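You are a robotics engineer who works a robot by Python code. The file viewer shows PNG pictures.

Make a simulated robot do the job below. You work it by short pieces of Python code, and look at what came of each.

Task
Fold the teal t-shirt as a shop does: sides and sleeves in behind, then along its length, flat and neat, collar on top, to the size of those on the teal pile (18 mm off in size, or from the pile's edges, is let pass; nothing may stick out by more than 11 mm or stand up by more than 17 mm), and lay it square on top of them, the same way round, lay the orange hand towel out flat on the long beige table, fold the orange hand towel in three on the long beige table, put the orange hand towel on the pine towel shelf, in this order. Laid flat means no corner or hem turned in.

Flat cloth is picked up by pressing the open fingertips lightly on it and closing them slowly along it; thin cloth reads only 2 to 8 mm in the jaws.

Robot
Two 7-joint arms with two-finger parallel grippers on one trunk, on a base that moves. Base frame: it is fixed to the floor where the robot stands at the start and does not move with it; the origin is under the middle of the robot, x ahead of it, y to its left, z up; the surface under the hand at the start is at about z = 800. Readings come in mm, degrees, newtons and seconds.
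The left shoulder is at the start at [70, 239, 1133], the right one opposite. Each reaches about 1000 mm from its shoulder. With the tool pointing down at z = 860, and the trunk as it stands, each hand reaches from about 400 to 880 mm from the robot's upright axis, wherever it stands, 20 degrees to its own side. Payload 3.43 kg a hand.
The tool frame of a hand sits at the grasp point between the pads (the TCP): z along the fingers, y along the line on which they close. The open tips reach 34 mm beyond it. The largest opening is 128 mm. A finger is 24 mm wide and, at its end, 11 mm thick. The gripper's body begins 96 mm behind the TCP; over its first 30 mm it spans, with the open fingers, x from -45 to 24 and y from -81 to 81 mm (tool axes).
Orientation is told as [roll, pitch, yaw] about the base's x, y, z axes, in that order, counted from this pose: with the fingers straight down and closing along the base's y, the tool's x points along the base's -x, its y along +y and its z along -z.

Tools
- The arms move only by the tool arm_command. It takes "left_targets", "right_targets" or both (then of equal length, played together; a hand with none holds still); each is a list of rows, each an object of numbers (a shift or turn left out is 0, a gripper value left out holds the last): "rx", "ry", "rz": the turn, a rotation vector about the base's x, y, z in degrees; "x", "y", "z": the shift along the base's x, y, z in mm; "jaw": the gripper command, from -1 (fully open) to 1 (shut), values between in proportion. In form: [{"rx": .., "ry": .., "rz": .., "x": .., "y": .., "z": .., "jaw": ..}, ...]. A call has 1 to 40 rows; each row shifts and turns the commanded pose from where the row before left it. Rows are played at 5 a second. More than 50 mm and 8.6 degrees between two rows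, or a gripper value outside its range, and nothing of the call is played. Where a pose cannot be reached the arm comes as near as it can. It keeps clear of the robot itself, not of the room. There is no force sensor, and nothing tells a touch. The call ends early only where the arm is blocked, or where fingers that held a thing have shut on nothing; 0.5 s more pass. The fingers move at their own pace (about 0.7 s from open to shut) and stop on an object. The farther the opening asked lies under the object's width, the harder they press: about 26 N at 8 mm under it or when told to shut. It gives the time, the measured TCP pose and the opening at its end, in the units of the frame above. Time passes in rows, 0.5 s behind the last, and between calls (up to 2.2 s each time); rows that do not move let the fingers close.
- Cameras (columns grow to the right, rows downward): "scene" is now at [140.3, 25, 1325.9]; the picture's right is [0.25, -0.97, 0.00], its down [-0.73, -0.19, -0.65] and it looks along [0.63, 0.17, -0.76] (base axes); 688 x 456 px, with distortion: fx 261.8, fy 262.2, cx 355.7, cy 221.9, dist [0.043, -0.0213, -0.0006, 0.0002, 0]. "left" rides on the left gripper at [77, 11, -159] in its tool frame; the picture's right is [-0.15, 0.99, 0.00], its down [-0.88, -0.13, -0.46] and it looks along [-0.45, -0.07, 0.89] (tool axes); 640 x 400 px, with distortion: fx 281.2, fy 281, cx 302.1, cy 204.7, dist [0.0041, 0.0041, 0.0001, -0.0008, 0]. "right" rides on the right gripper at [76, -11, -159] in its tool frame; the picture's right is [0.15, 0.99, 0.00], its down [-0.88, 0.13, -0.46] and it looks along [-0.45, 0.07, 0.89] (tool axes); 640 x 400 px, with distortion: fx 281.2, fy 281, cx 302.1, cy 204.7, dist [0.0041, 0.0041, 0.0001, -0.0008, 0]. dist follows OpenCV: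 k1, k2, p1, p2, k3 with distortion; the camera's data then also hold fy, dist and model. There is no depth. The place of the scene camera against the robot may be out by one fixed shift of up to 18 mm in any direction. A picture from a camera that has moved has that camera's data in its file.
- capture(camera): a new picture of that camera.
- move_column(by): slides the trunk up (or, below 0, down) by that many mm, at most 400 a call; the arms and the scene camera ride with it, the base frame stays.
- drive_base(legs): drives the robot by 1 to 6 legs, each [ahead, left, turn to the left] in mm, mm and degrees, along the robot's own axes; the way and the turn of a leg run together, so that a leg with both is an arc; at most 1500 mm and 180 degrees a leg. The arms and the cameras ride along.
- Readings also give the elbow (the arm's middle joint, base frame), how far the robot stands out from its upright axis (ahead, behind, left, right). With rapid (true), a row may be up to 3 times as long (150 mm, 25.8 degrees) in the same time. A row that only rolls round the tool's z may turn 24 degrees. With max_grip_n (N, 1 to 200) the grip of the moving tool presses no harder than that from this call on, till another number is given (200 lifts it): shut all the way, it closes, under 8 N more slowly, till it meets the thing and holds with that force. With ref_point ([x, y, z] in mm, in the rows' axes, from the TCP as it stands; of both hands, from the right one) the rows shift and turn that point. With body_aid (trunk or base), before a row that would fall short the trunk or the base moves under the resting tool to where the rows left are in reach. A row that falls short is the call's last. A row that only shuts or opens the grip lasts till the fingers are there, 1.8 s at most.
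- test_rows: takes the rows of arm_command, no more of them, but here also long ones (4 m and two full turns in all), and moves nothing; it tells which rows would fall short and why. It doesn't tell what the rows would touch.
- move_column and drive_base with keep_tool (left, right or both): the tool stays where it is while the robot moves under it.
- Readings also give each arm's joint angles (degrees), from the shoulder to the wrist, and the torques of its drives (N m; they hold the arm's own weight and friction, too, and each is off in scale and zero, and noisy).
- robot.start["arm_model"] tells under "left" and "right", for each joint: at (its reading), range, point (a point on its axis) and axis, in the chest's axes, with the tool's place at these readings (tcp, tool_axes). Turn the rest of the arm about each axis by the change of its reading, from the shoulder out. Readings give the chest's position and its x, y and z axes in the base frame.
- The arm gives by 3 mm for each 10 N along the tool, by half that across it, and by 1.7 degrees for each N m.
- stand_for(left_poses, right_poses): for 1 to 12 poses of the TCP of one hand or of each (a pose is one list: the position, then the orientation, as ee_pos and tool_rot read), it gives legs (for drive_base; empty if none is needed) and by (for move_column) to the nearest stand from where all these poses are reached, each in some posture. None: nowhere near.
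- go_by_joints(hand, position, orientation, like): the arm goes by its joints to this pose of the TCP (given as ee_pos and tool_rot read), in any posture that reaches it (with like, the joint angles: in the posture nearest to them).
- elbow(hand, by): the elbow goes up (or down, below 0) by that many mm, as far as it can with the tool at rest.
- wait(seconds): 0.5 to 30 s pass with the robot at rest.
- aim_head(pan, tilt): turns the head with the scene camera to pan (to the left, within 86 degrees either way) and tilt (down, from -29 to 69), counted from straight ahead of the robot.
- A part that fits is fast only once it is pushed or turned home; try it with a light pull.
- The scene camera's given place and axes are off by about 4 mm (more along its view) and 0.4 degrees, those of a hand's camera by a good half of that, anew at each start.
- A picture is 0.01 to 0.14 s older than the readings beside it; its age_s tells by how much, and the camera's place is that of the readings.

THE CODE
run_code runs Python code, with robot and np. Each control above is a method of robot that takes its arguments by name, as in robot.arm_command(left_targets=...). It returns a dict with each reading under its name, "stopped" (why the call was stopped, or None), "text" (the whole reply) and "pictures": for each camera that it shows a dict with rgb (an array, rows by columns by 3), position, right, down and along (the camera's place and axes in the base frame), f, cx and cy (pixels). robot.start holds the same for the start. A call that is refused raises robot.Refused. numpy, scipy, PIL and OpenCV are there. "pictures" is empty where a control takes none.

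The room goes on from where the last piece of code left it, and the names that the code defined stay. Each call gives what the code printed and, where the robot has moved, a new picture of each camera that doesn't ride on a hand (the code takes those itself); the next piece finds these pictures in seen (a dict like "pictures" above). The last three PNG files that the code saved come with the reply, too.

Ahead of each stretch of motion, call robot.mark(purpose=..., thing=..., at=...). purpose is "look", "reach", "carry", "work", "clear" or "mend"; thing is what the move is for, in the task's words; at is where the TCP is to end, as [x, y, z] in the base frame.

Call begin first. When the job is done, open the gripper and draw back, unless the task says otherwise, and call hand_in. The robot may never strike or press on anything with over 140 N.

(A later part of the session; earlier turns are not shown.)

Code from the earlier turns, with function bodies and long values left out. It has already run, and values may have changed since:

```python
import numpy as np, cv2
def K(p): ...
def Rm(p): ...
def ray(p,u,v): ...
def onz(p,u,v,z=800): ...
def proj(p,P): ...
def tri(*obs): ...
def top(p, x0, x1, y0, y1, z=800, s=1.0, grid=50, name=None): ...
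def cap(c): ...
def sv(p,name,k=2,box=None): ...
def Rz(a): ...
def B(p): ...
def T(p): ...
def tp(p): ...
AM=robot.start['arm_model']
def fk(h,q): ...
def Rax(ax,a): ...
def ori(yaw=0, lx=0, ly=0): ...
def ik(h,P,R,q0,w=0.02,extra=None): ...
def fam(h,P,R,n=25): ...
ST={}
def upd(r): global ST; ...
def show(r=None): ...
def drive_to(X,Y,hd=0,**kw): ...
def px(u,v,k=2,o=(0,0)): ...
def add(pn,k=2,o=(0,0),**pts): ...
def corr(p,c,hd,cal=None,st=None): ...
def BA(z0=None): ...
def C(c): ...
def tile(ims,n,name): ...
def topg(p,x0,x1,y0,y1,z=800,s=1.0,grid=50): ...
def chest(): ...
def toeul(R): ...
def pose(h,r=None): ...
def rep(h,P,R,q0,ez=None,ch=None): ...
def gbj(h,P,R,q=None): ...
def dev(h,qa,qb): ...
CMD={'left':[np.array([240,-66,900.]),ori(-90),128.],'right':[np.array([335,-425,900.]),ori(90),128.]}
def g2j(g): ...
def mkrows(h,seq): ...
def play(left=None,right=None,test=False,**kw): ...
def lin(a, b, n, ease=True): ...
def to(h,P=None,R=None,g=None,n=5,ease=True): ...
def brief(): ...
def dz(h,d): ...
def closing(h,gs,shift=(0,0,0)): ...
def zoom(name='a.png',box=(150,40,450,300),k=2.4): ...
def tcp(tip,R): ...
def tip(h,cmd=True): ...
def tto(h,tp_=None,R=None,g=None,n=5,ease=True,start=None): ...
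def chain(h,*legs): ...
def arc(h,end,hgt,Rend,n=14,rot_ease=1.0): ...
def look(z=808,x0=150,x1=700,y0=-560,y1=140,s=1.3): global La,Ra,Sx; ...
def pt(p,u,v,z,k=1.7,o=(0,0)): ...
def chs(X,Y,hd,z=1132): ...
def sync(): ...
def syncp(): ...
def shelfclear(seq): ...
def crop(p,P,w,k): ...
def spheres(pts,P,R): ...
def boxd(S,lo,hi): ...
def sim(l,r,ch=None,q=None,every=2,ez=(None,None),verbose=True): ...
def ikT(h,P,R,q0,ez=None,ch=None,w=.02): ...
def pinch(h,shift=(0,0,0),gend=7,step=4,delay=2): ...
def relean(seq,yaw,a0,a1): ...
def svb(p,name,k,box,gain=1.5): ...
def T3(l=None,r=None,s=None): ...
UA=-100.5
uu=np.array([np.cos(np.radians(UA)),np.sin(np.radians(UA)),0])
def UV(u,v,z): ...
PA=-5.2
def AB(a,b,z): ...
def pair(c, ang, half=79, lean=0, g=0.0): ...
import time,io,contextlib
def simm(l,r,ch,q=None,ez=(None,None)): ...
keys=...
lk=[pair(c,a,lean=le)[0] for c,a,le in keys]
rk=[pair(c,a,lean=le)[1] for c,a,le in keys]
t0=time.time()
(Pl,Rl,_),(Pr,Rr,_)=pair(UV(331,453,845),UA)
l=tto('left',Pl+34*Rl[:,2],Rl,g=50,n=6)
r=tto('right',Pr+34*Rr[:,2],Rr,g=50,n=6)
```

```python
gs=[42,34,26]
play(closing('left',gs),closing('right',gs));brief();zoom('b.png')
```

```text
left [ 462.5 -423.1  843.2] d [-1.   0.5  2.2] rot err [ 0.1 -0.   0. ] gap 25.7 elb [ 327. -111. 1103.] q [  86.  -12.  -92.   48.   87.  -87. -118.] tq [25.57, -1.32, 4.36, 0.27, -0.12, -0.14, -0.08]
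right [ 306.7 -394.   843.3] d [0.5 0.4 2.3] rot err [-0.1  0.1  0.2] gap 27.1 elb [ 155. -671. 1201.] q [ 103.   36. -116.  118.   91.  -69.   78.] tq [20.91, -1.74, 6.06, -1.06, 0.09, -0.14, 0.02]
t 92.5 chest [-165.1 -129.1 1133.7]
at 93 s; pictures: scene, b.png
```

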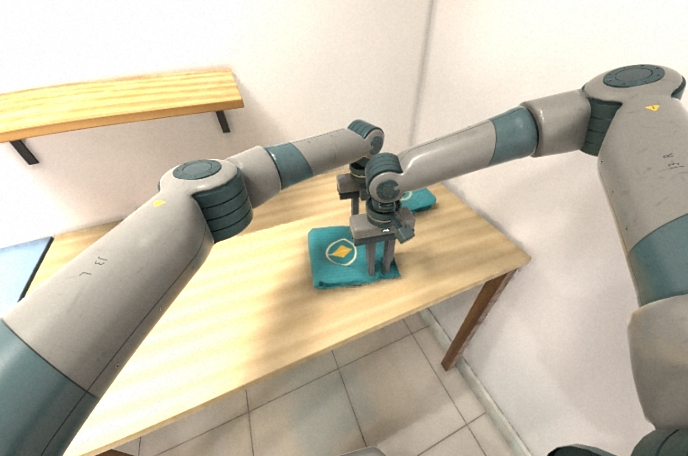

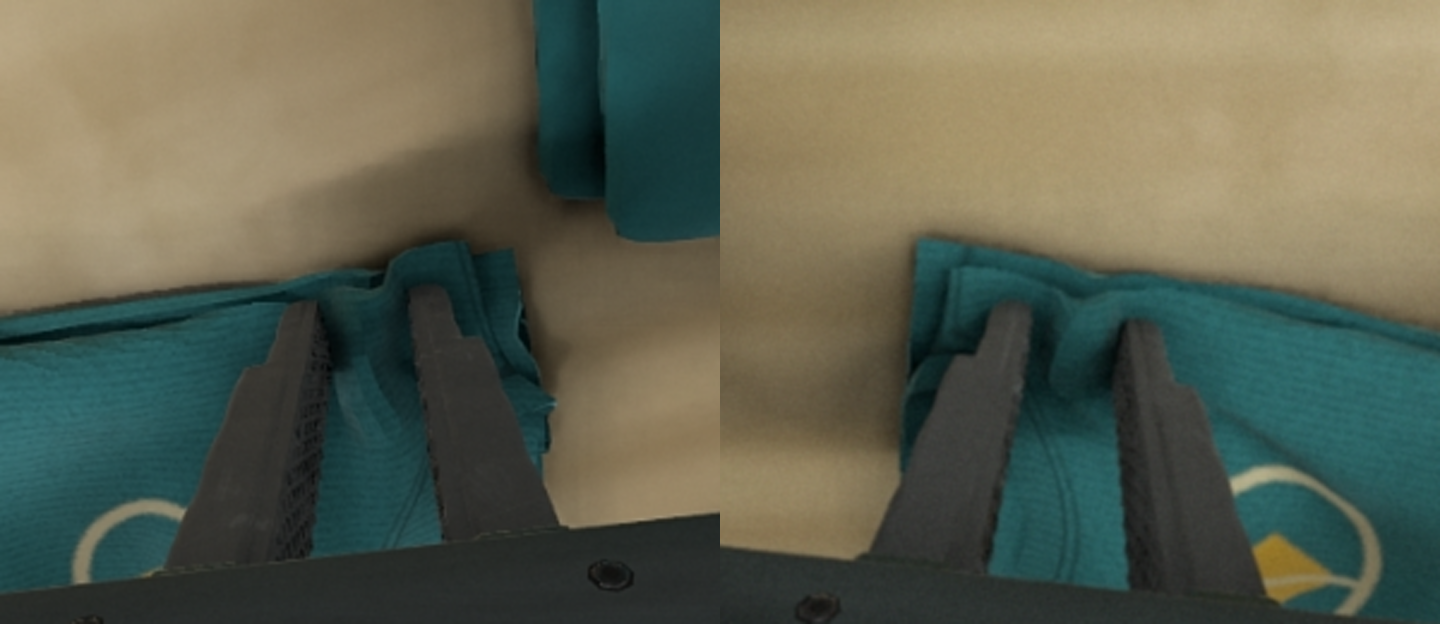

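```python
gs=[19,0]
play(closing('left',gs),closing('right',gs));brief();zoom('b.png',(200,90,400,260),3.6)
Sx=C('scene');svb(Sx,'c.png',11,(295,215,415,300),1.0)
```

```text
left [ 462.4 -422.8  844.2] d [-1.2  0.8  3.2] rot err [ 0.1 -0.   0.1] gap 11.2 elb [ 328. -110. 1103.] q [  86.  -12.  -91.   49.   87.  -87. -118.] tq [24.39, -0.73, 4.16, 0.41, -0.03, 0.18, -0.13]
right [ 306.7 -394.4  843.9] d [0.4 0.  2.9] rot err [-0.1 -0.3  0.1] gap 6.9 elb [ 153. -671. 1201.] q [ 103.   36. -116.  118.   90.  -69.   78.] tq [19.43, -1.0, 5.57, -0.62, 0.16, -0.26, 0.0]
t 96.4 chest [-165.3 -129.1 1133.7]
at 97 s; pictures: scene, b.png, c.png
```

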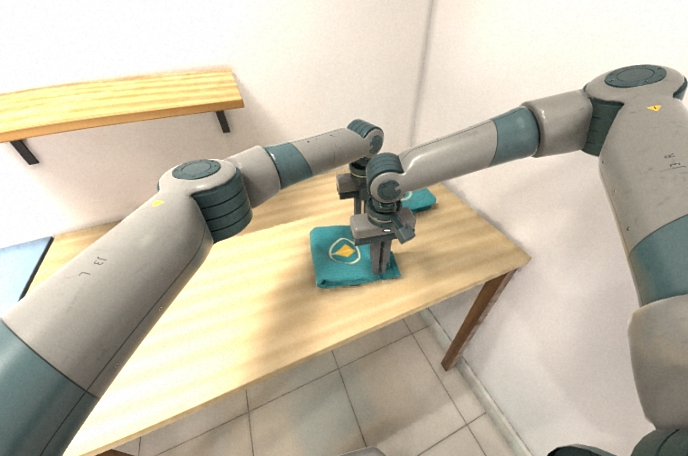

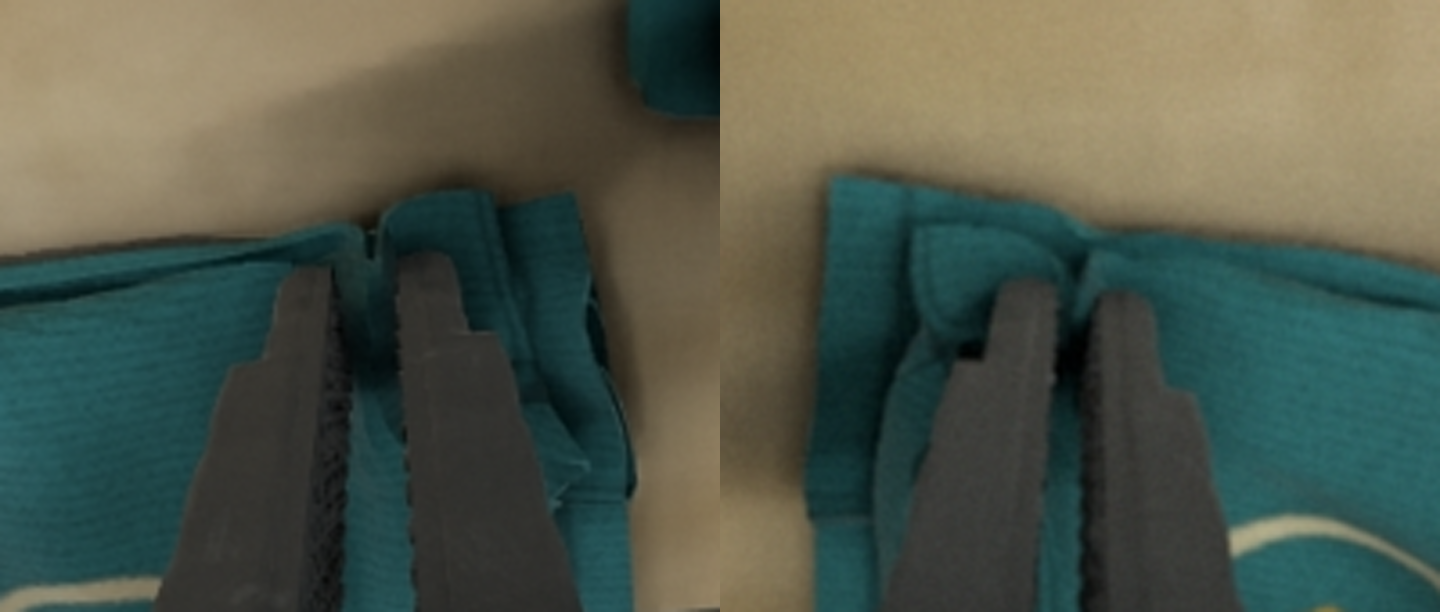

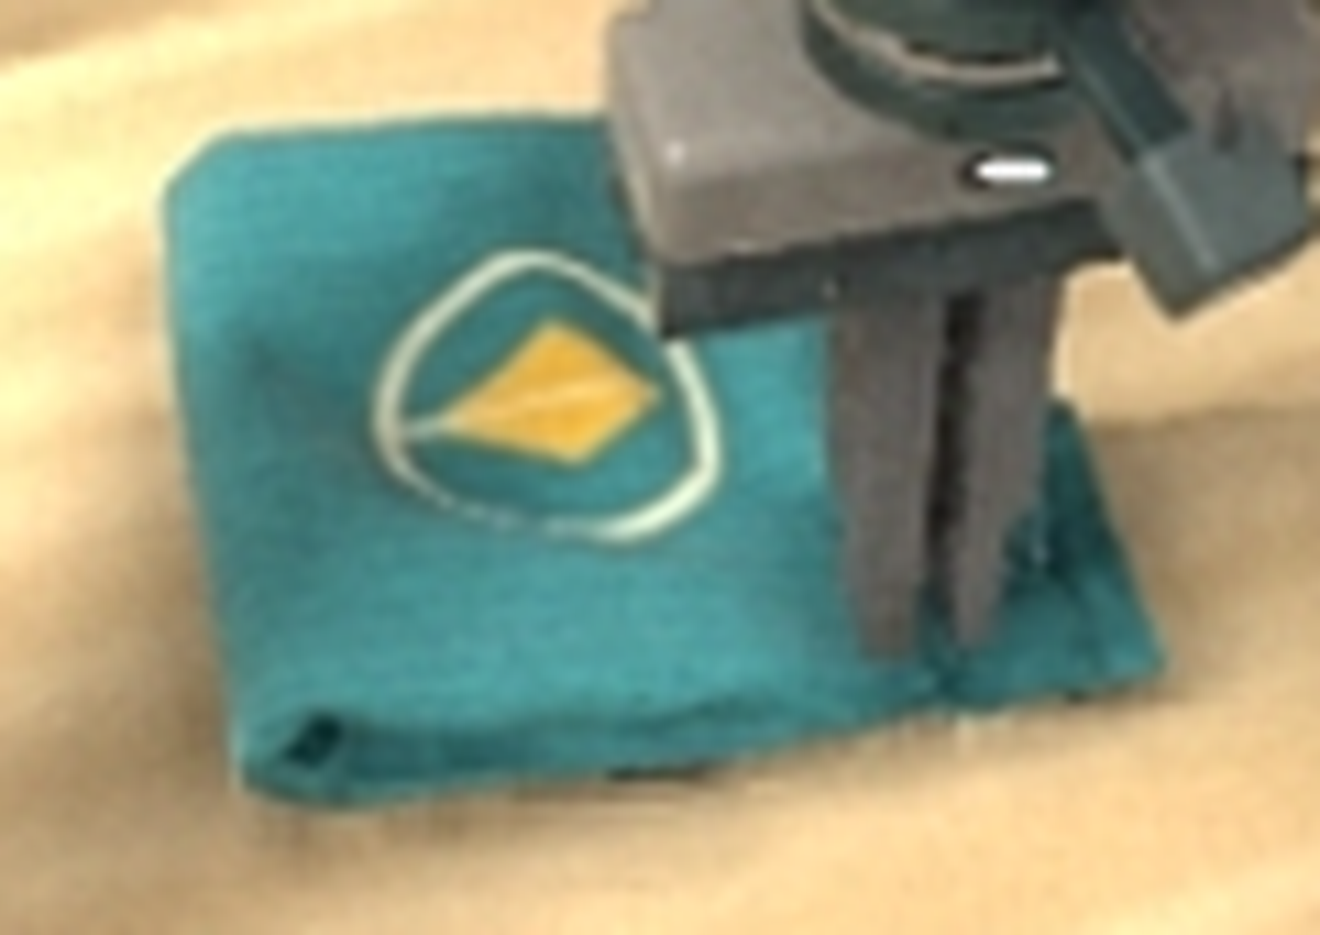

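```python
def spread(h,g0,g1,u,n=7,z=None,delay=2):
    P,R,_=CMD[h];P=P.copy()
    if z is not None: P[2]=z+34*-R[2,2]
    gs=np.linspace(g0,g1,n+1)[1:];pos=list((gs-g0)/2)
    pos=pos+[pos[-1]+.6*(i+1) for i in range(delay)]
    gg=[CMD[h][2]]*delay+[float(g) for g in gs]
    return [(P+np.array(u)*p,R,g) for p,g in zip(pos,gg)]
robot.mark(purpose="mend",thing="teal t-shirt",at=B(UV(353,533,843)).tolist())
play(spread('left',11,54,uu,z=808.2),spread('right',7,54,uu,z=808.2));brief();zoom('b.png')
Sx=C('scene');svb(Sx,'c.png',11,(295,215,415,300),1.0)
```

```text
left [ 459.1 -444.5  843.2] d [-0.3  1.4  1. ] rot err [0.2 0.2 0.2] gap 53.8 elb [ 311. -138. 1102.] q [  86.  -16.  -91.   42.   87.  -87. -120.] tq [26.94, -1.83, 4.42, 0.67, -0.07, 0.05, -0.09]
right [ 301.9 -418.2  843.8] d [0.2 0.5 1.6] rot err [ 0.1 -0.3  0.1] gap 53.8 elb [ 135. -689. 1199.] q [ 103.   39. -116.  119.   90.  -70.   76.] tq [21.27, -0.97, 6.82, -0.47, -0.09, -0.39, -0.08]
t 98.7 chest [-164.5 -129.6 1133.7]
at 99 s; pictures: scene, b.png, c.png
```

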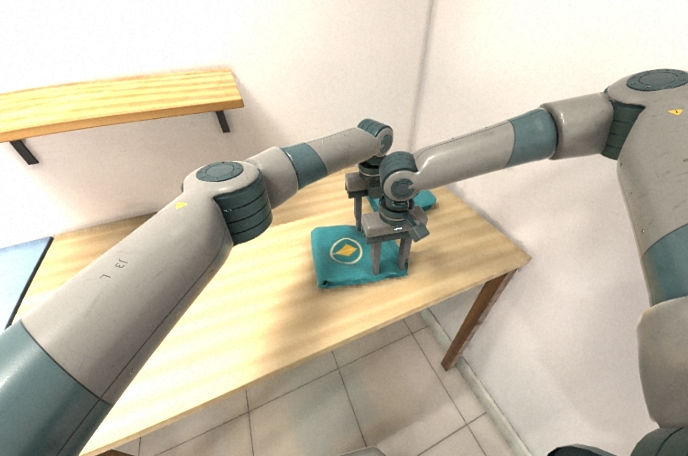

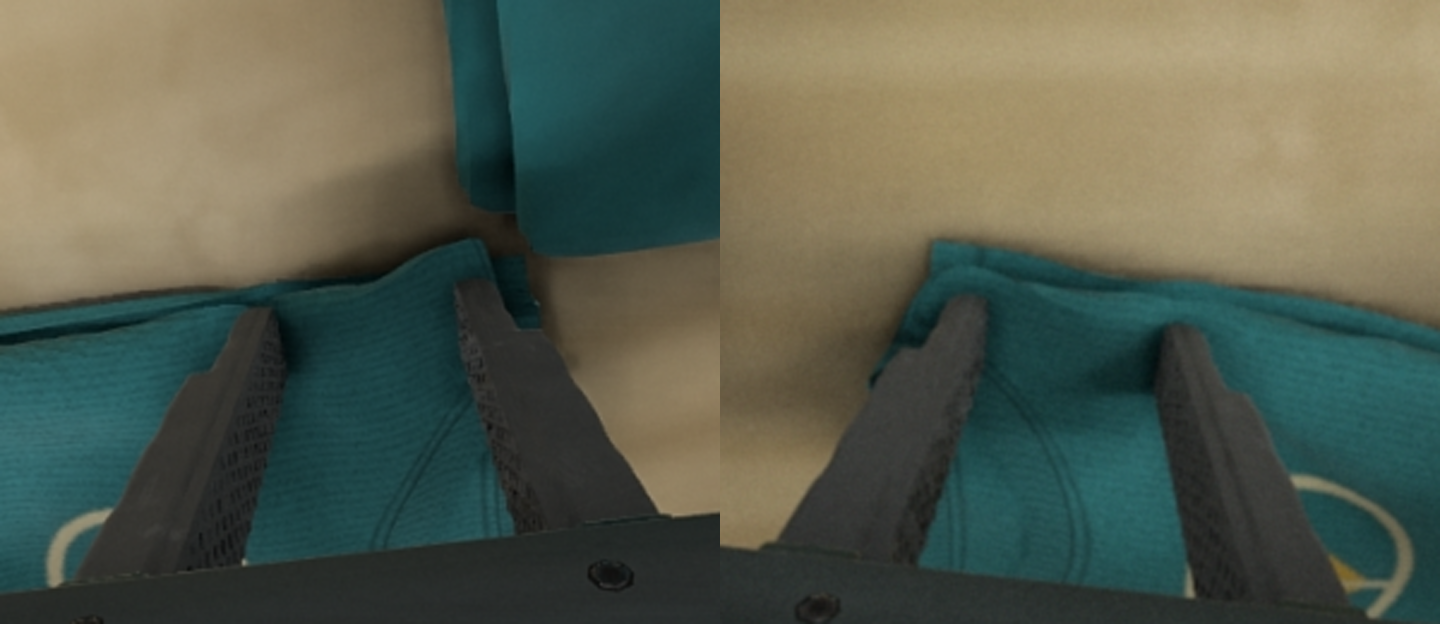

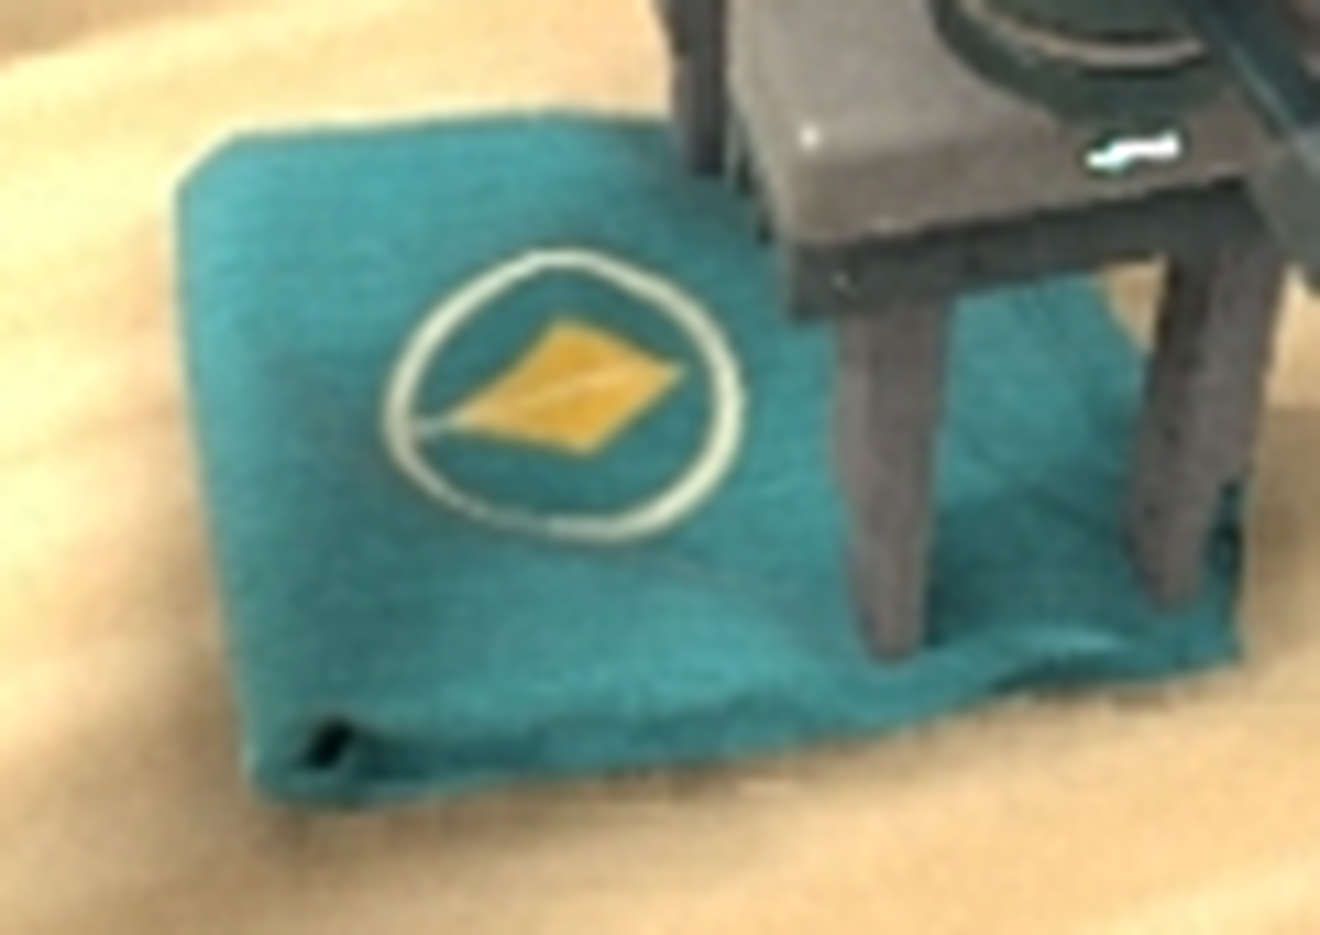

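```python
syncp()
(Pl,Rl,_),(Pr,Rr,_)=pair(UV(190,451,850),UA,half=77,lean=-9)
l=chain('left',dict(tp_=tip('left')+[0,0,32],n=2),dict(tp_=Pl+34*Rl[:,2],R=Rl,g=44,n=7))
r=chain('right',dict(tp_=tip('right')+[0,0,32],n=2),dict(tp_=Pr+34*Rr[:,2],R=Rr,g=44,n=7))
sim(l,r,every=4)
robot.mark(purpose="reach",thing="teal t-shirt",at=B(Pl).tolist())
play(l,r);brief()
Sx=C('scene');La=C('left');Ra=C('right')
def rot(p,a):
    q=dict(p)
    for k in('position','right','down','along'): q[k]=Rz(-a)@np.array(p[k])
    return q
tile([topg(rot(p,UA),140,440,320,580,z=814,s=2.6,grid=20) for p in(La,Ra)],2,'a.png');svb(Sx,'c.png',10,(290,205,425,305),1.0)
```

```text
0  l q[87, -16, -90, 43, 87, -88, -120] e0 el[315, -139, 1110] r q[104, 39, -115, 119, 92, -71, 75] e0 el[137, -692, 1205] rw/bw/shelf/arms/table [42, 245, 145, 47, 98]
4  l q[87, -1, -88, 63, 88, -87, -114] e0 el[360, -43, 1115] r q[106, 28, -113, 116, 95, -74, 83] e0 el[190, -628, 1225] rw/bw/shelf/arms/table [106, 233, 85, 54, 118]
8  l q[86, 15, -86, 79, 89, -84, -114] e0 el[380, 77, 1106] r q[105, 11, -111, 106, 100, -78, 89] e0 el[246, -517, 1232] rw/bw/shelf/arms/table [217, 214, 31, 50, 122]
left [ 485.2 -278.7  883.3] d [-0.3 -0.9 -0.3] rot err [-0.1  0.2  0.2] gap 43.9 elb [ 378.   79. 1109.] q [  86.   15.  -86.   80.   89.  -84. -114.] tq [29.45, -0.78, 8.37, 1.16, 0.02, 0.08, -0.02]
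right [ 334.5 -250.2  882.2] d [ 0.4 -0.5 -1.4] rot err [0.2 0.2 0.1] gap 43.9 elb [ 242. -516. 1236.] q [ 105.   11. -112.  107.  100.  -77.   89.] tq [24.52, 1.68, 7.81, -2.26, -0.01, -0.4, -0.07]
t 102.4 chest [-163.4 -127.9 1134.1]
at 102 s; pictures: scene, a.png, c.png
```

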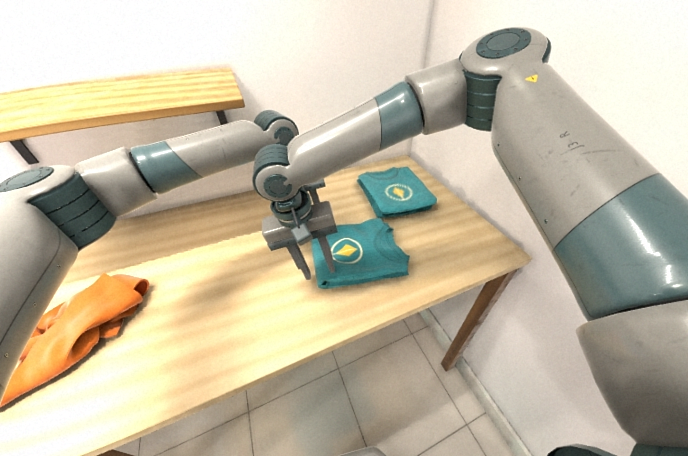

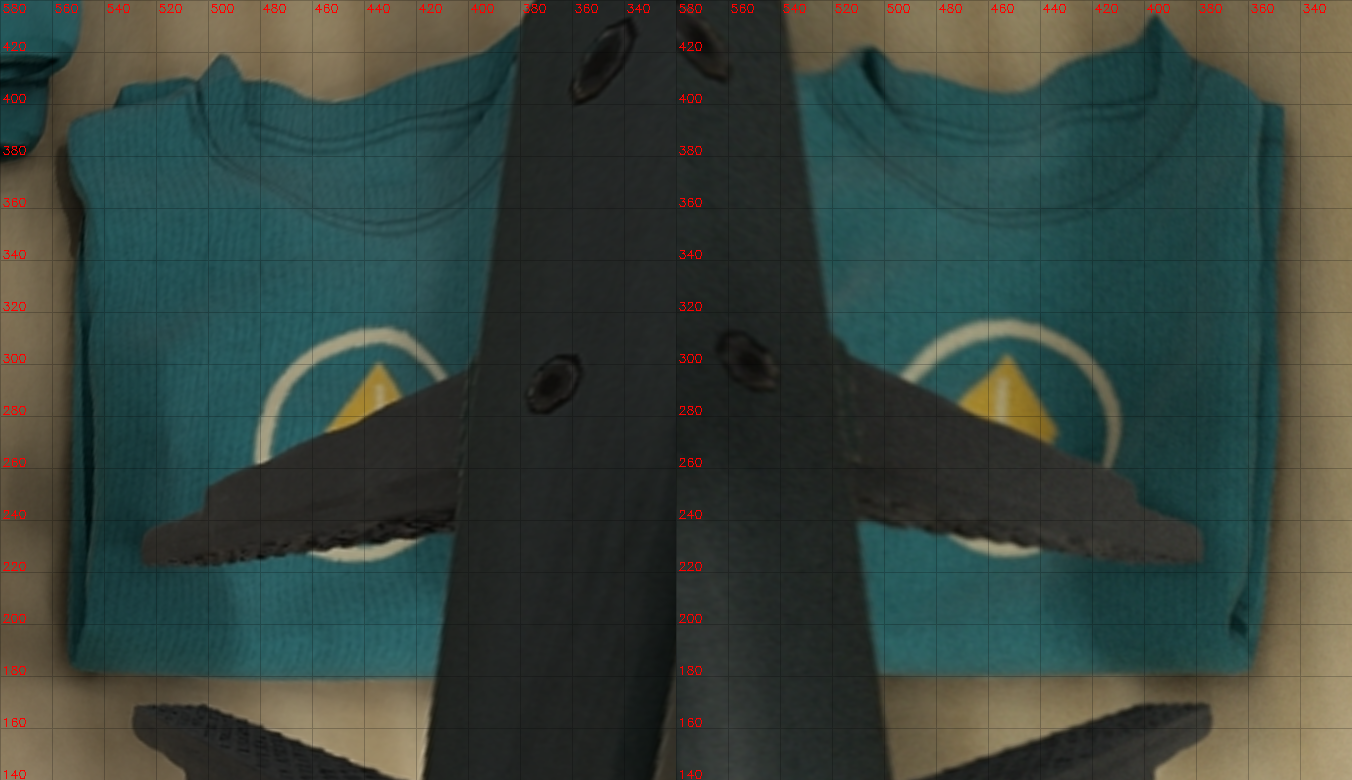

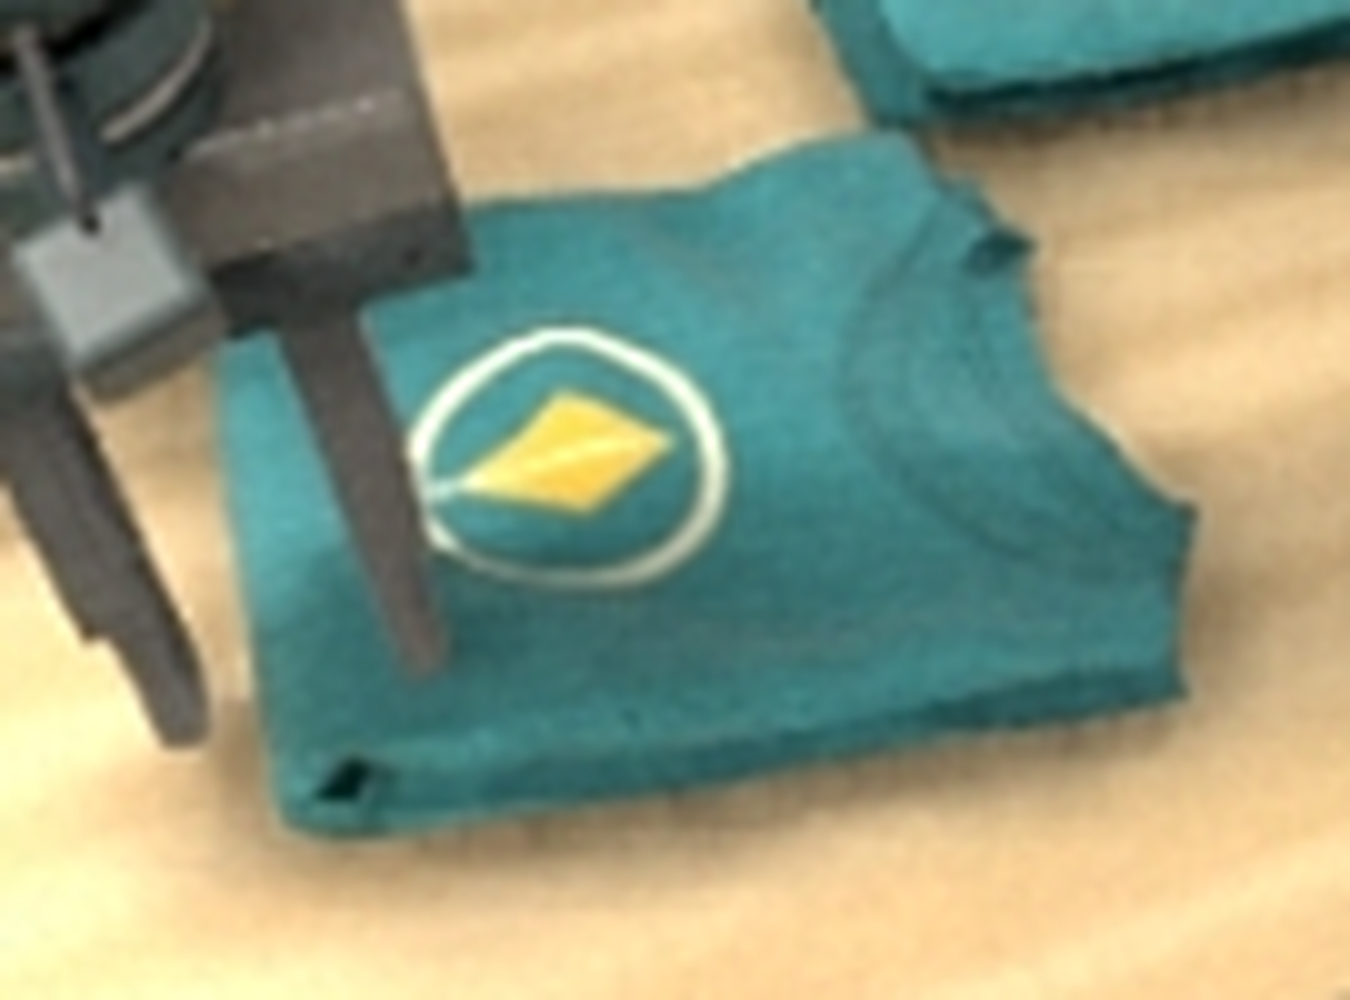

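```python
def nosepose(h,I,g,th,ang=UA):
    # I: inner pad edge; lean th toward the fold side (-u)
    d=np.array([np.cos(np.radians(ang)),np.sin(np.radians(ang)),0])
    R=ori(ang-90 if h=='left' else ang+90,-th*d[0],-th*d[1])
    y=-d*np.cos(np.radians(th))-np.array([0,0,np.sin(np.radians(th))])
    return tcp(np.array(I)+y*g/2,R),R
def noseseq(h,v,u=213,z=807.5):
    G=[38,32,26,20,15,12];o=[]
    gg=[44.,44.,38.,32.,26.,20.,15.,0.]
    for i,g in enumerate(gg):
        k=G[min(i,5)];th=min(25,np.degrees(np.arcsin(8.3/(k+7))))
        o.append((*nosepose(h,UV(u,v,z),k,th),g))
    return o
seq={}
for h,v in(('left',533),('right',378)):
    P,R=nosepose(h,UV(213,v,807.5),44,9.3);seq[h]=lin(CMD[h],(P,R,44),5)
play(seq['left'],seq['right']);brief();zoom('a.png')
l=noseseq('left',533);r=noseseq('right',378);sim(l,r,every=7)
```

```text
left [ 488.7 -281.3  839. ] d [-1.5 -1.5  1.5] rot err [0.1 0.1 0.1] gap 43.9 elb [ 376.   74. 1082.] q [  83.   14.  -87.   77.   87.  -81. -115.] tq [26.89, -0.3, 7.34, 1.28, -0.12, 0.08, -0.16]
right [ 337.6 -251.4  838.9] d [-0.2  0.2  1.4] rot err [-0.1  0.  -0. ] gap 43.9 elb [ 251. -510. 1207.] q [ 102.   10. -114.  105.   96.  -76.   90.] tq [21.87, 0.11, 6.3, -1.82, -0.23, 0.09, -0.09]
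t 103.9 chest [-164.4 -127.7 1134.4]
0  l q[82, 14, -87, 77, 87, -80, -116] e0 el[377, 77, 1077] r q[101, 10, -114, 104, 96, -76, 90] e0 el[255, -508, 1204] rw/bw/shelf/arms/table [226, 209, 57, 49, 75]
7  l q[77, 20, -81, 81, 89, -70, -121] e0 el[371, 120, 1044] r q[102, 1, -118, 98, 99, -86, 90] e0 el[269, -447, 1208] rw/bw/shelf/arms/table [287, 203, 64, 44, 69]
at 104 s; pictures: scene, a.png
```

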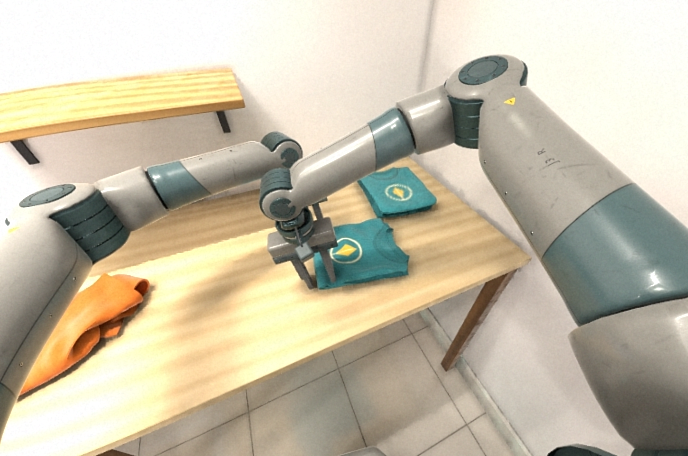

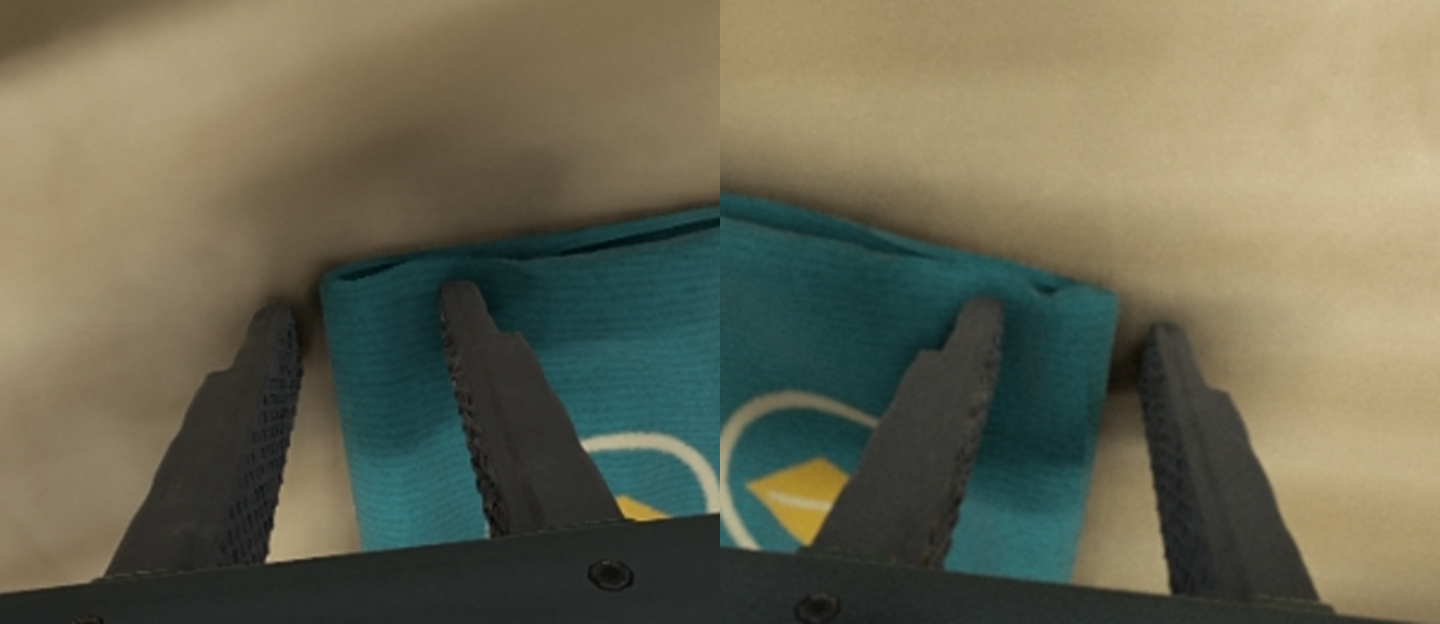

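```python
play(l,r);brief();zoom('a.png',(200,90,400,260),3.6)
Sx=C('scene');svb(Sx,'c.png',10,(290,205,425,305),1.0)
```

```text
left [ 488.2 -287.6  839. ] d [-0.7 -0.5  3.2] rot err [-0.3 -0.1  0.2] gap 8.6 elb [ 370.  123. 1049.] q [  78.   20.  -82.   82.   90.  -70. -120.] tq [25.03, 0.21, 5.61, 1.83, -0.17, 0.02, -0.06]
right [ 337.3 -257.9  838.6] d [0.8 1.  2.8] rot err [-0.2 -0.1 -0.1] gap 9.2 elb [ 265. -444. 1215.] q [ 103.    1. -119.   99.  100.  -86.   90.] tq [20.42, 1.89, 5.17, -0.82, 0.25, 0.4, 0.01]
t 106.5 chest [-164.6 -126.8 1132.4]
at 107 s; pictures: scene, a.png, c.png
```

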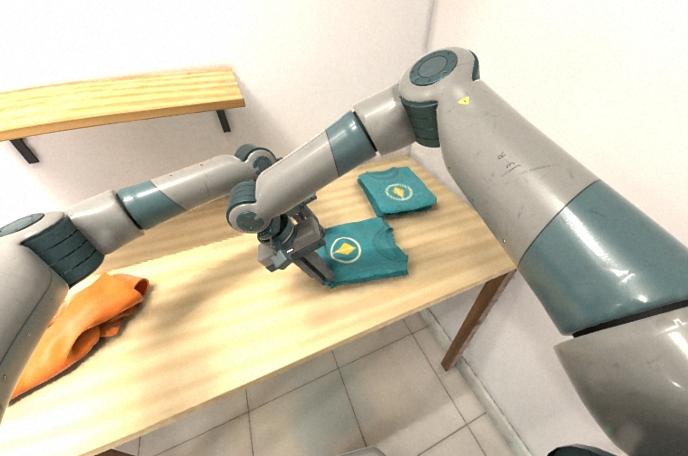

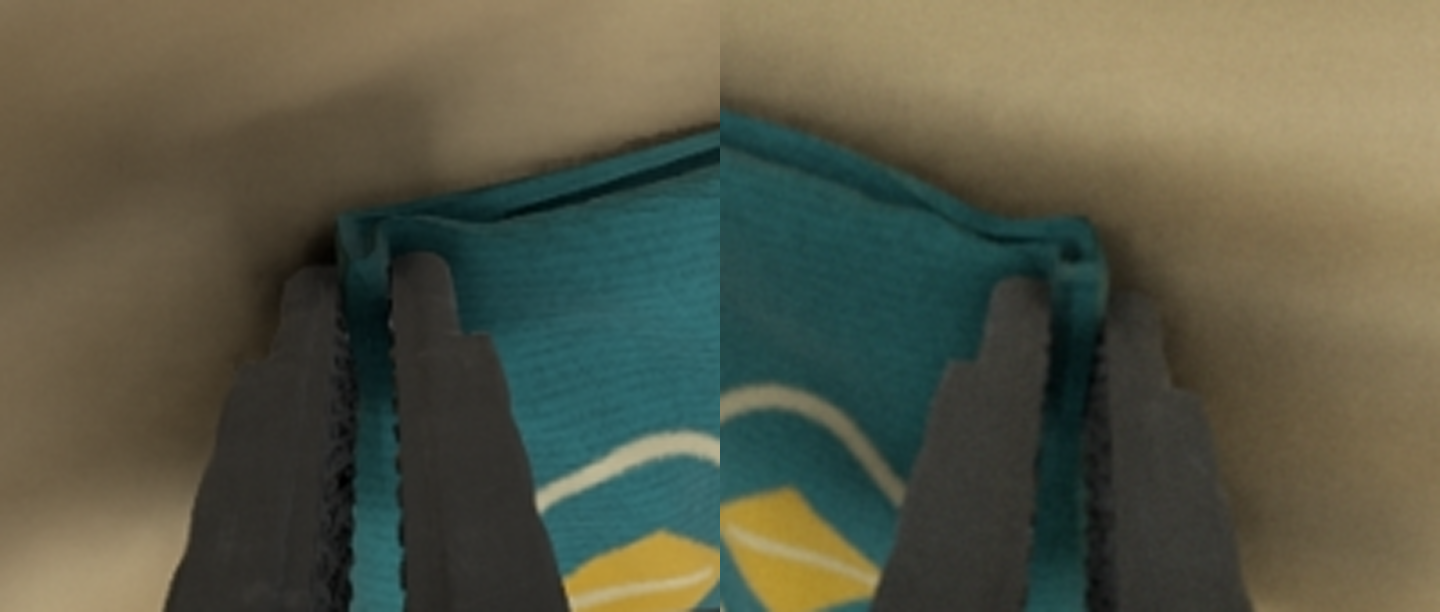

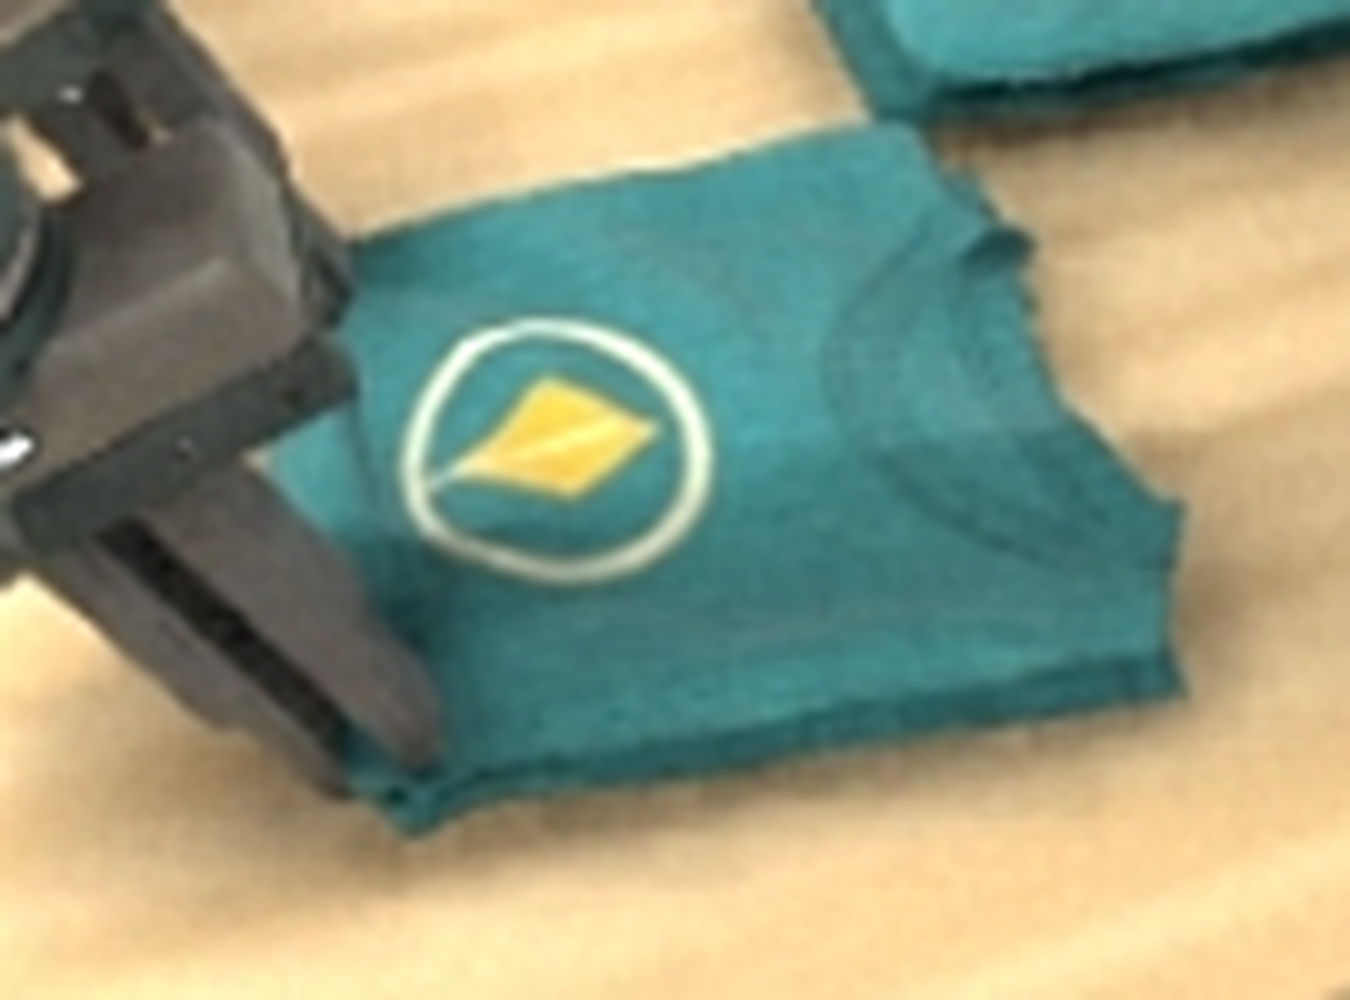

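```python
HALF=77.5
def keyseq(keys):
    return [pair(c,a,HALF,le)[0] for c,a,le in keys],[pair(c,a,HALF,le)[1] for c,a,le in keys]
print(tip('left'),tip('right'),pair(UV(207.5,455.5,805),UA,HALF,-25)[0][0],CMD['left'][0])
kl=[(UV(207.5,455.5,805),UA,-25),(UV(250,448,862),UA,-17),(UV(305,442,960),UA,-12),(UV(330,440,1085),UA,-10)]
lk,rk=keyseq(kl);q=sim(lk,rk,every=1)
k2=[(UV(330,440,1085),UA,-10),([440,-410,1090],-70,-5),([520,-460,1090],-40,0),([610,-540,1090],-15,0),(AB(735,-536,1075),PA,-5),(AB(700,-536,1000),PA,-10),(AB(620,-536,920),PA,-18),(AB(530,-536,850),PA,-28)]
lk,rk=keyseq(k2)
for z in(1230,1330):
  for st in[(-60,-160,-26),(-50,-130,-32),(-90,-180,-28),(-30,-110,-28)]:
    o=simm(lk,rk,chs(*st,z),q=q,ez=(None,z+230));print(z,st,'wall',o[:,0].round().astype(int).tolist(),'shelf',o[:,1].round().astype(int).tolist(),o[:,2:].min(0).round(),o[:,4].argmin())
```

```text
[ 486.24966766 -301.21804092  804.96429043] [ 333.84515698 -272.97153447  804.96429043] [ 488.87954027 -287.02851809  835.81446476] [ 488.86821373 -287.08963061  835.77875519]
0  l q[77, 20, -82, 81, 90, -70, -121] e0 el[371, 121, 1046] r q[103, 1, -119, 98, 100, -86, 90] e0 el[268, -445, 1210] rw/bw/shelf/arms/table [289, 203, 64, 44, 69]
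1  l q[85, 12, -83, 77, 91, -79, -114] e0 el[378, 56, 1099] r q[108, 13, -115, 109, 101, -83, 88] e0 el[234, -531, 1253] rw/bw/shelf/arms/table [203, 223, 41, 52, 131]
2  l q[94, 1, -82, 67, 95, -88, -112] e0 el[365, -21, 1170] r q[117, 26, -109, 114, 108, -86, 81] e0 el[171, -607, 1303] rw/bw/shelf/arms/table [127, 242, 84, 54, 231]
3  l q[105, -7, -78, 51, 100, -98, -117] e0 el[330, -77, 1249] r q[126, 30, -103, 109, 118, -96, 72] e0 el[120, -628, 1354] rw/bw/shelf/arms/table [106, 249, 145, 48, 329]
1230 (-60, -160, -26) wall [114, 66, 52, 121, 105, 98, 0, -50] shelf [61, 77, 85, 94, 139, 61, 20, 11] [ 63.   8. -25.] 4
1230 (-50, -130, -32) wall [131, 88, 85, 153, 116, 99, 41, -15] shelf [60, 75, 81, 86, 128, 49, 10, -5] [ 63.   8. -42.] 4
1230 (-90, -180, -28) wall [123, 75, 66, 153, 113, 99, 12, -51] shelf [61, 76, 85, 98, 150, 67, 25, 18] [ 63.   8. -45.] 4
1230 (-30, -110, -28) wall [124, 81, 75, 142, 107, 98, 32, -12] shelf [63, 80, 85, 90, 122, 57, 15, 7] [ 63.   7. -24.] 4
1330 (-60, -160, -26) wall [160, 96, 61, 112, 103, 98, 14, -35] shelf [93, 106, 112, 121, 169, 91, 45, 34] [ 63.   8. -20.] 4
1330 (-50, -130, -32) wall [173, 115, 91, 153, 114, 100, 56, 0] shelf [92, 104, 109, 114, 143, 79, 33, 18] [ 63.   8. -38.] 4
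1330 (-90, -180, -28) wall [170, 105, 73, 153, 111, 100, 29, -34] shelf [96, 108, 115, 125, 179, 96, 51, 41] [ 63.   8. -40.] 4
1330 (-30, -110, -28) wall [165, 108, 82, 133, 104, 98, 44, 1] shelf [94, 107, 111, 118, 155, 87, 39, 30] [ 63.   7. -19.] 4
at 107 s; pictures: none, as the robot has not moved
```

```python
k2=[(UV(330,440,1085),UA,-12),([450,-410,1090],-70,-15),([540,-470,1090],-40,-20),([620,-550,1090],-15,-25),(AB(715,-536,1075),PA,-30),(AB(680,-536,1000),PA,-28),(AB(615,-536,920),PA,-26),(AB(532,-536,850),PA,-25),(AB(490,-536,870),PA,-20)]
lk,rk=keyseq(k2)
for z in(1280,1380):
  for st in[(-100,-140,-32),(-80,-100,-32),(-130,-170,-30),(-110,-110,-26),(-80,-120,-38)]:
    o=simm(lk,rk,chs(*st,z),q=q,ez=(None,z+200));print(z,st,'wall',o[:,0].round().astype(int).tolist(),'shelf',o[:,1].round().astype(int).tolist(),o[:,2:].min(0).round(),o[:,3].argmin(),o[:,4].argmin())
```

```text
1280 (-100, -140, -32) wall [152, 140, 110, 101, 105, 91, 50, 13, 0] shelf [73, 73, 73, 84, 91, 56, 31, 39, 37] [63. 24. -0.] 8 4
1280 (-80, -100, -32) wall [156, 147, 121, 116, 105, 107, 71, 37, 25] shelf [73, 72, 74, 86, 96, 60, 34, 42, 40] [63. 25. -0.] 8 4
1280 (-130, -170, -30) wall [152, 139, 107, 97, 105, 86, 41, 0, -14] shelf [84, 85, 84, 97, 106, 75, 54, 61, 58] [63. 25. -0.] 8 4
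1280 (-110, -110, -26) wall [153, 142, 115, 107, 105, 99, 61, 26, 14] shelf [90, 88, 92, 116, 147, 112, 88, 89, 85] [63. 13. -0.] 4 4
1280 (-80, -120, -38) wall [163, 153, 128, 127, 105, 107, 78, 38, 25] shelf [69, 69, 68, 73, 72, 33, 0, 8, 8] [63. 21. -0.] 4 4
1380 (-100, -140, -32) wall [207, 189, 145, 112, 105, 107, 79, 43, 26] shelf [111, 97, 103, 109, 117, 86, 65, 74, 70] [63. 16. -0.] 2 4
1380 (-80, -100, -32) wall [208, 194, 155, 126, 105, 107, 97, 65, 48] shelf [109, 97, 101, 110, 123, 92, 71, 79, 74] [63. 15. -0.] 2 4
1380 (-130, -170, -30) wall [211, 190, 143, 109, 105, 107, 72, 33, 15] shelf [123, 97, 117, 123, 134, 106, 88, 95, 91] [63. 16. -0.] 2 4
1380 (-110, -110, -26) wall [206, 190, 150, 119, 105, 107, 88, 55, 39] shelf [126, 97, 121, 142, 176, 144, 126, 129, 121] [63. 12. -0.] 4 4
1380 (-80, -120, -38) wall [217, 201, 160, 136, 105, 107, 106, 69, 51] shelf [106, 97, 98, 97, 98, 62, 34, 43, 40] [63. 18. -0.] 2 4
at 107 s; pictures: none, as the robot has not moved
```

```python
def smooth(keys,n):
    from scipy.interpolate import PchipInterpolator as PI
    K_=np.array([[*c,a,le] for c,a,le in keys],float)
    s=np.r_[0,np.cumsum(np.linalg.norm(np.diff(K_*[1,1,1,4,4],axis=0),axis=1))];s/=s[-1]
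    t=np.arange(1,n+1)/n;t=.35*t+.65*t*t*(3-2*t)
    return [(k[:3],k[3],k[4]) for k in PI(s,K_)(t)]
ks=smooth([(UV(207.5,455.5,805),UA,-25),(UV(228,452,835),UA,-21),(UV(272,445,880),UA,-14)],7)
l,r=keyseq(ks);q=sim(l,r,every=6)
l2,r2=keyseq([(UV(272,445,880+d),UA,-14) for d in(0,)])
print('shelf when rising',[round(boxd(spheres(ikT('left',*l2[0][:2],q['left'])[2],*l2[0][:2])+[0,0,d,0],[546,-204,1148],[810,359,1168])) for d in(0,50,100,150,215)])
robot.mark(purpose="carry",thing="teal t-shirt",at=B(pair(AB(532,-536,850),PA,HALF,-25)[0][0]).tolist())
play(l,r);brief();zoom('a.png',(60,0,560,320),1.45)
```

```text
0  l q[78, 19, -82, 81, 90, -71, -120] e0 el[373, 114, 1053] r q[103, 2, -118, 100, 100, -85, 90] e0 el[265, -455, 1217] rw/bw/shelf/arms/table [279, 205, 56, 45, 77]
6  l q[88, 7, -84, 74, 91, -82, -112] e0 el[376, 23, 1117] r q[110, 19, -114, 113, 101, -82, 86] e0 el[214, -566, 1263] rw/bw/shelf/arms/table [168, 231, 56, 54, 150]
shelf when rising [56, 57, 76, 75, 89]
left [ 464.3 -356.   912.4] d [-1.4 -1.4 -0.6] rot err [-0.2  0.   0. ] gap 7.3 elb [ 374.   26. 1115.] q [  87.    7.  -83.   75.   90.  -82. -112.] tq [29.63, -0.72, 8.51, 0.59, 0.04, 0.07, -0.07]
right [ 313.3 -326.9  911.5] d [ 0.  -0.6 -1.5] rot err [-0.  -0.1  0.1] gap 7.6 elb [ 212. -565. 1266.] q [ 111.   19. -114.  113.  101.  -81.   87.] tq [23.99, 0.63, 7.62, -1.92, 0.07, -0.42, -0.08]
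t 108.9 chest [-163.9 -128.6 1132.5]
at 109 s; pictures: scene, a.png
```

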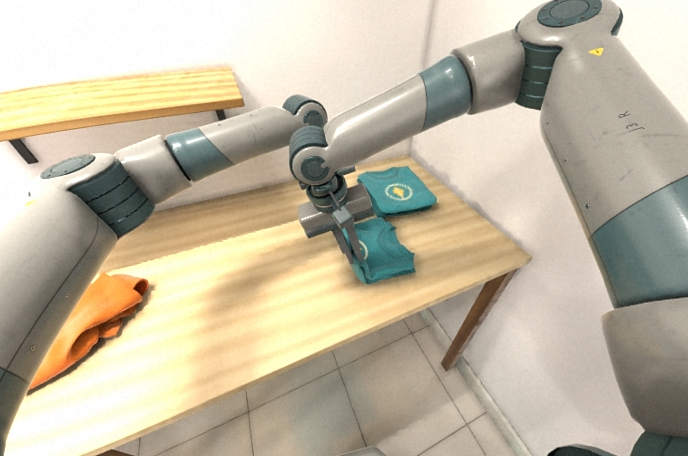

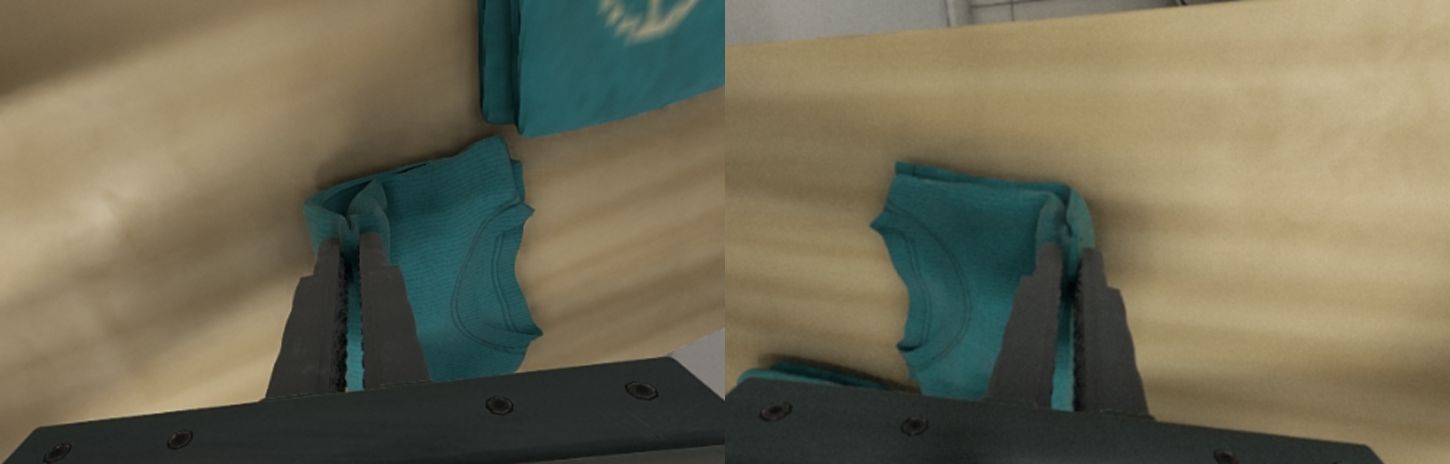

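```python
upd(robot.move_column(by=215));sync()
print(ST['stopped'],ST['left_finger_gap'],ST['right_finger_gap'])
Sx=C('scene');svb(Sx,'b.png',5,(240,200,500,400),1.0)
drive_to(-95,-105,-29,keep_tool='both');sync();show()
zoom('a.png',(60,0,560,320),1.45)
```

```text
None 7.3 7.6
t 118.1 stopped None
left T [ 465.1 -354.6 1127.5] rot [14.0, -0.1, -166.0] gap 7.3 q [87.0, 29.3, -84.0, 103.1, 87.8, -81.0, -87.9] elb [ 511.   38. 1331.] tq [26.01, 0.02, 8.41, 0.1, -0.22, 0.23, -0.13]
right T [ 313.9 -325.6 1126.9] rot [-14.2, 0.0, 13.9] gap 7.6 q [109.7, 5.6, -109.0, 114.4, 100.4, -81.3, 85.1] elb [ 202. -558. 1483.] tq [22.24, 1.85, 7.23, -2.57, -0.07, -0.44, -0.08]
base T [ -93.9 -106.4] -28.7 chest [ -88.9 -109.7 1347.4]
at 118 s; pictures: scene, b.png, a.png
```

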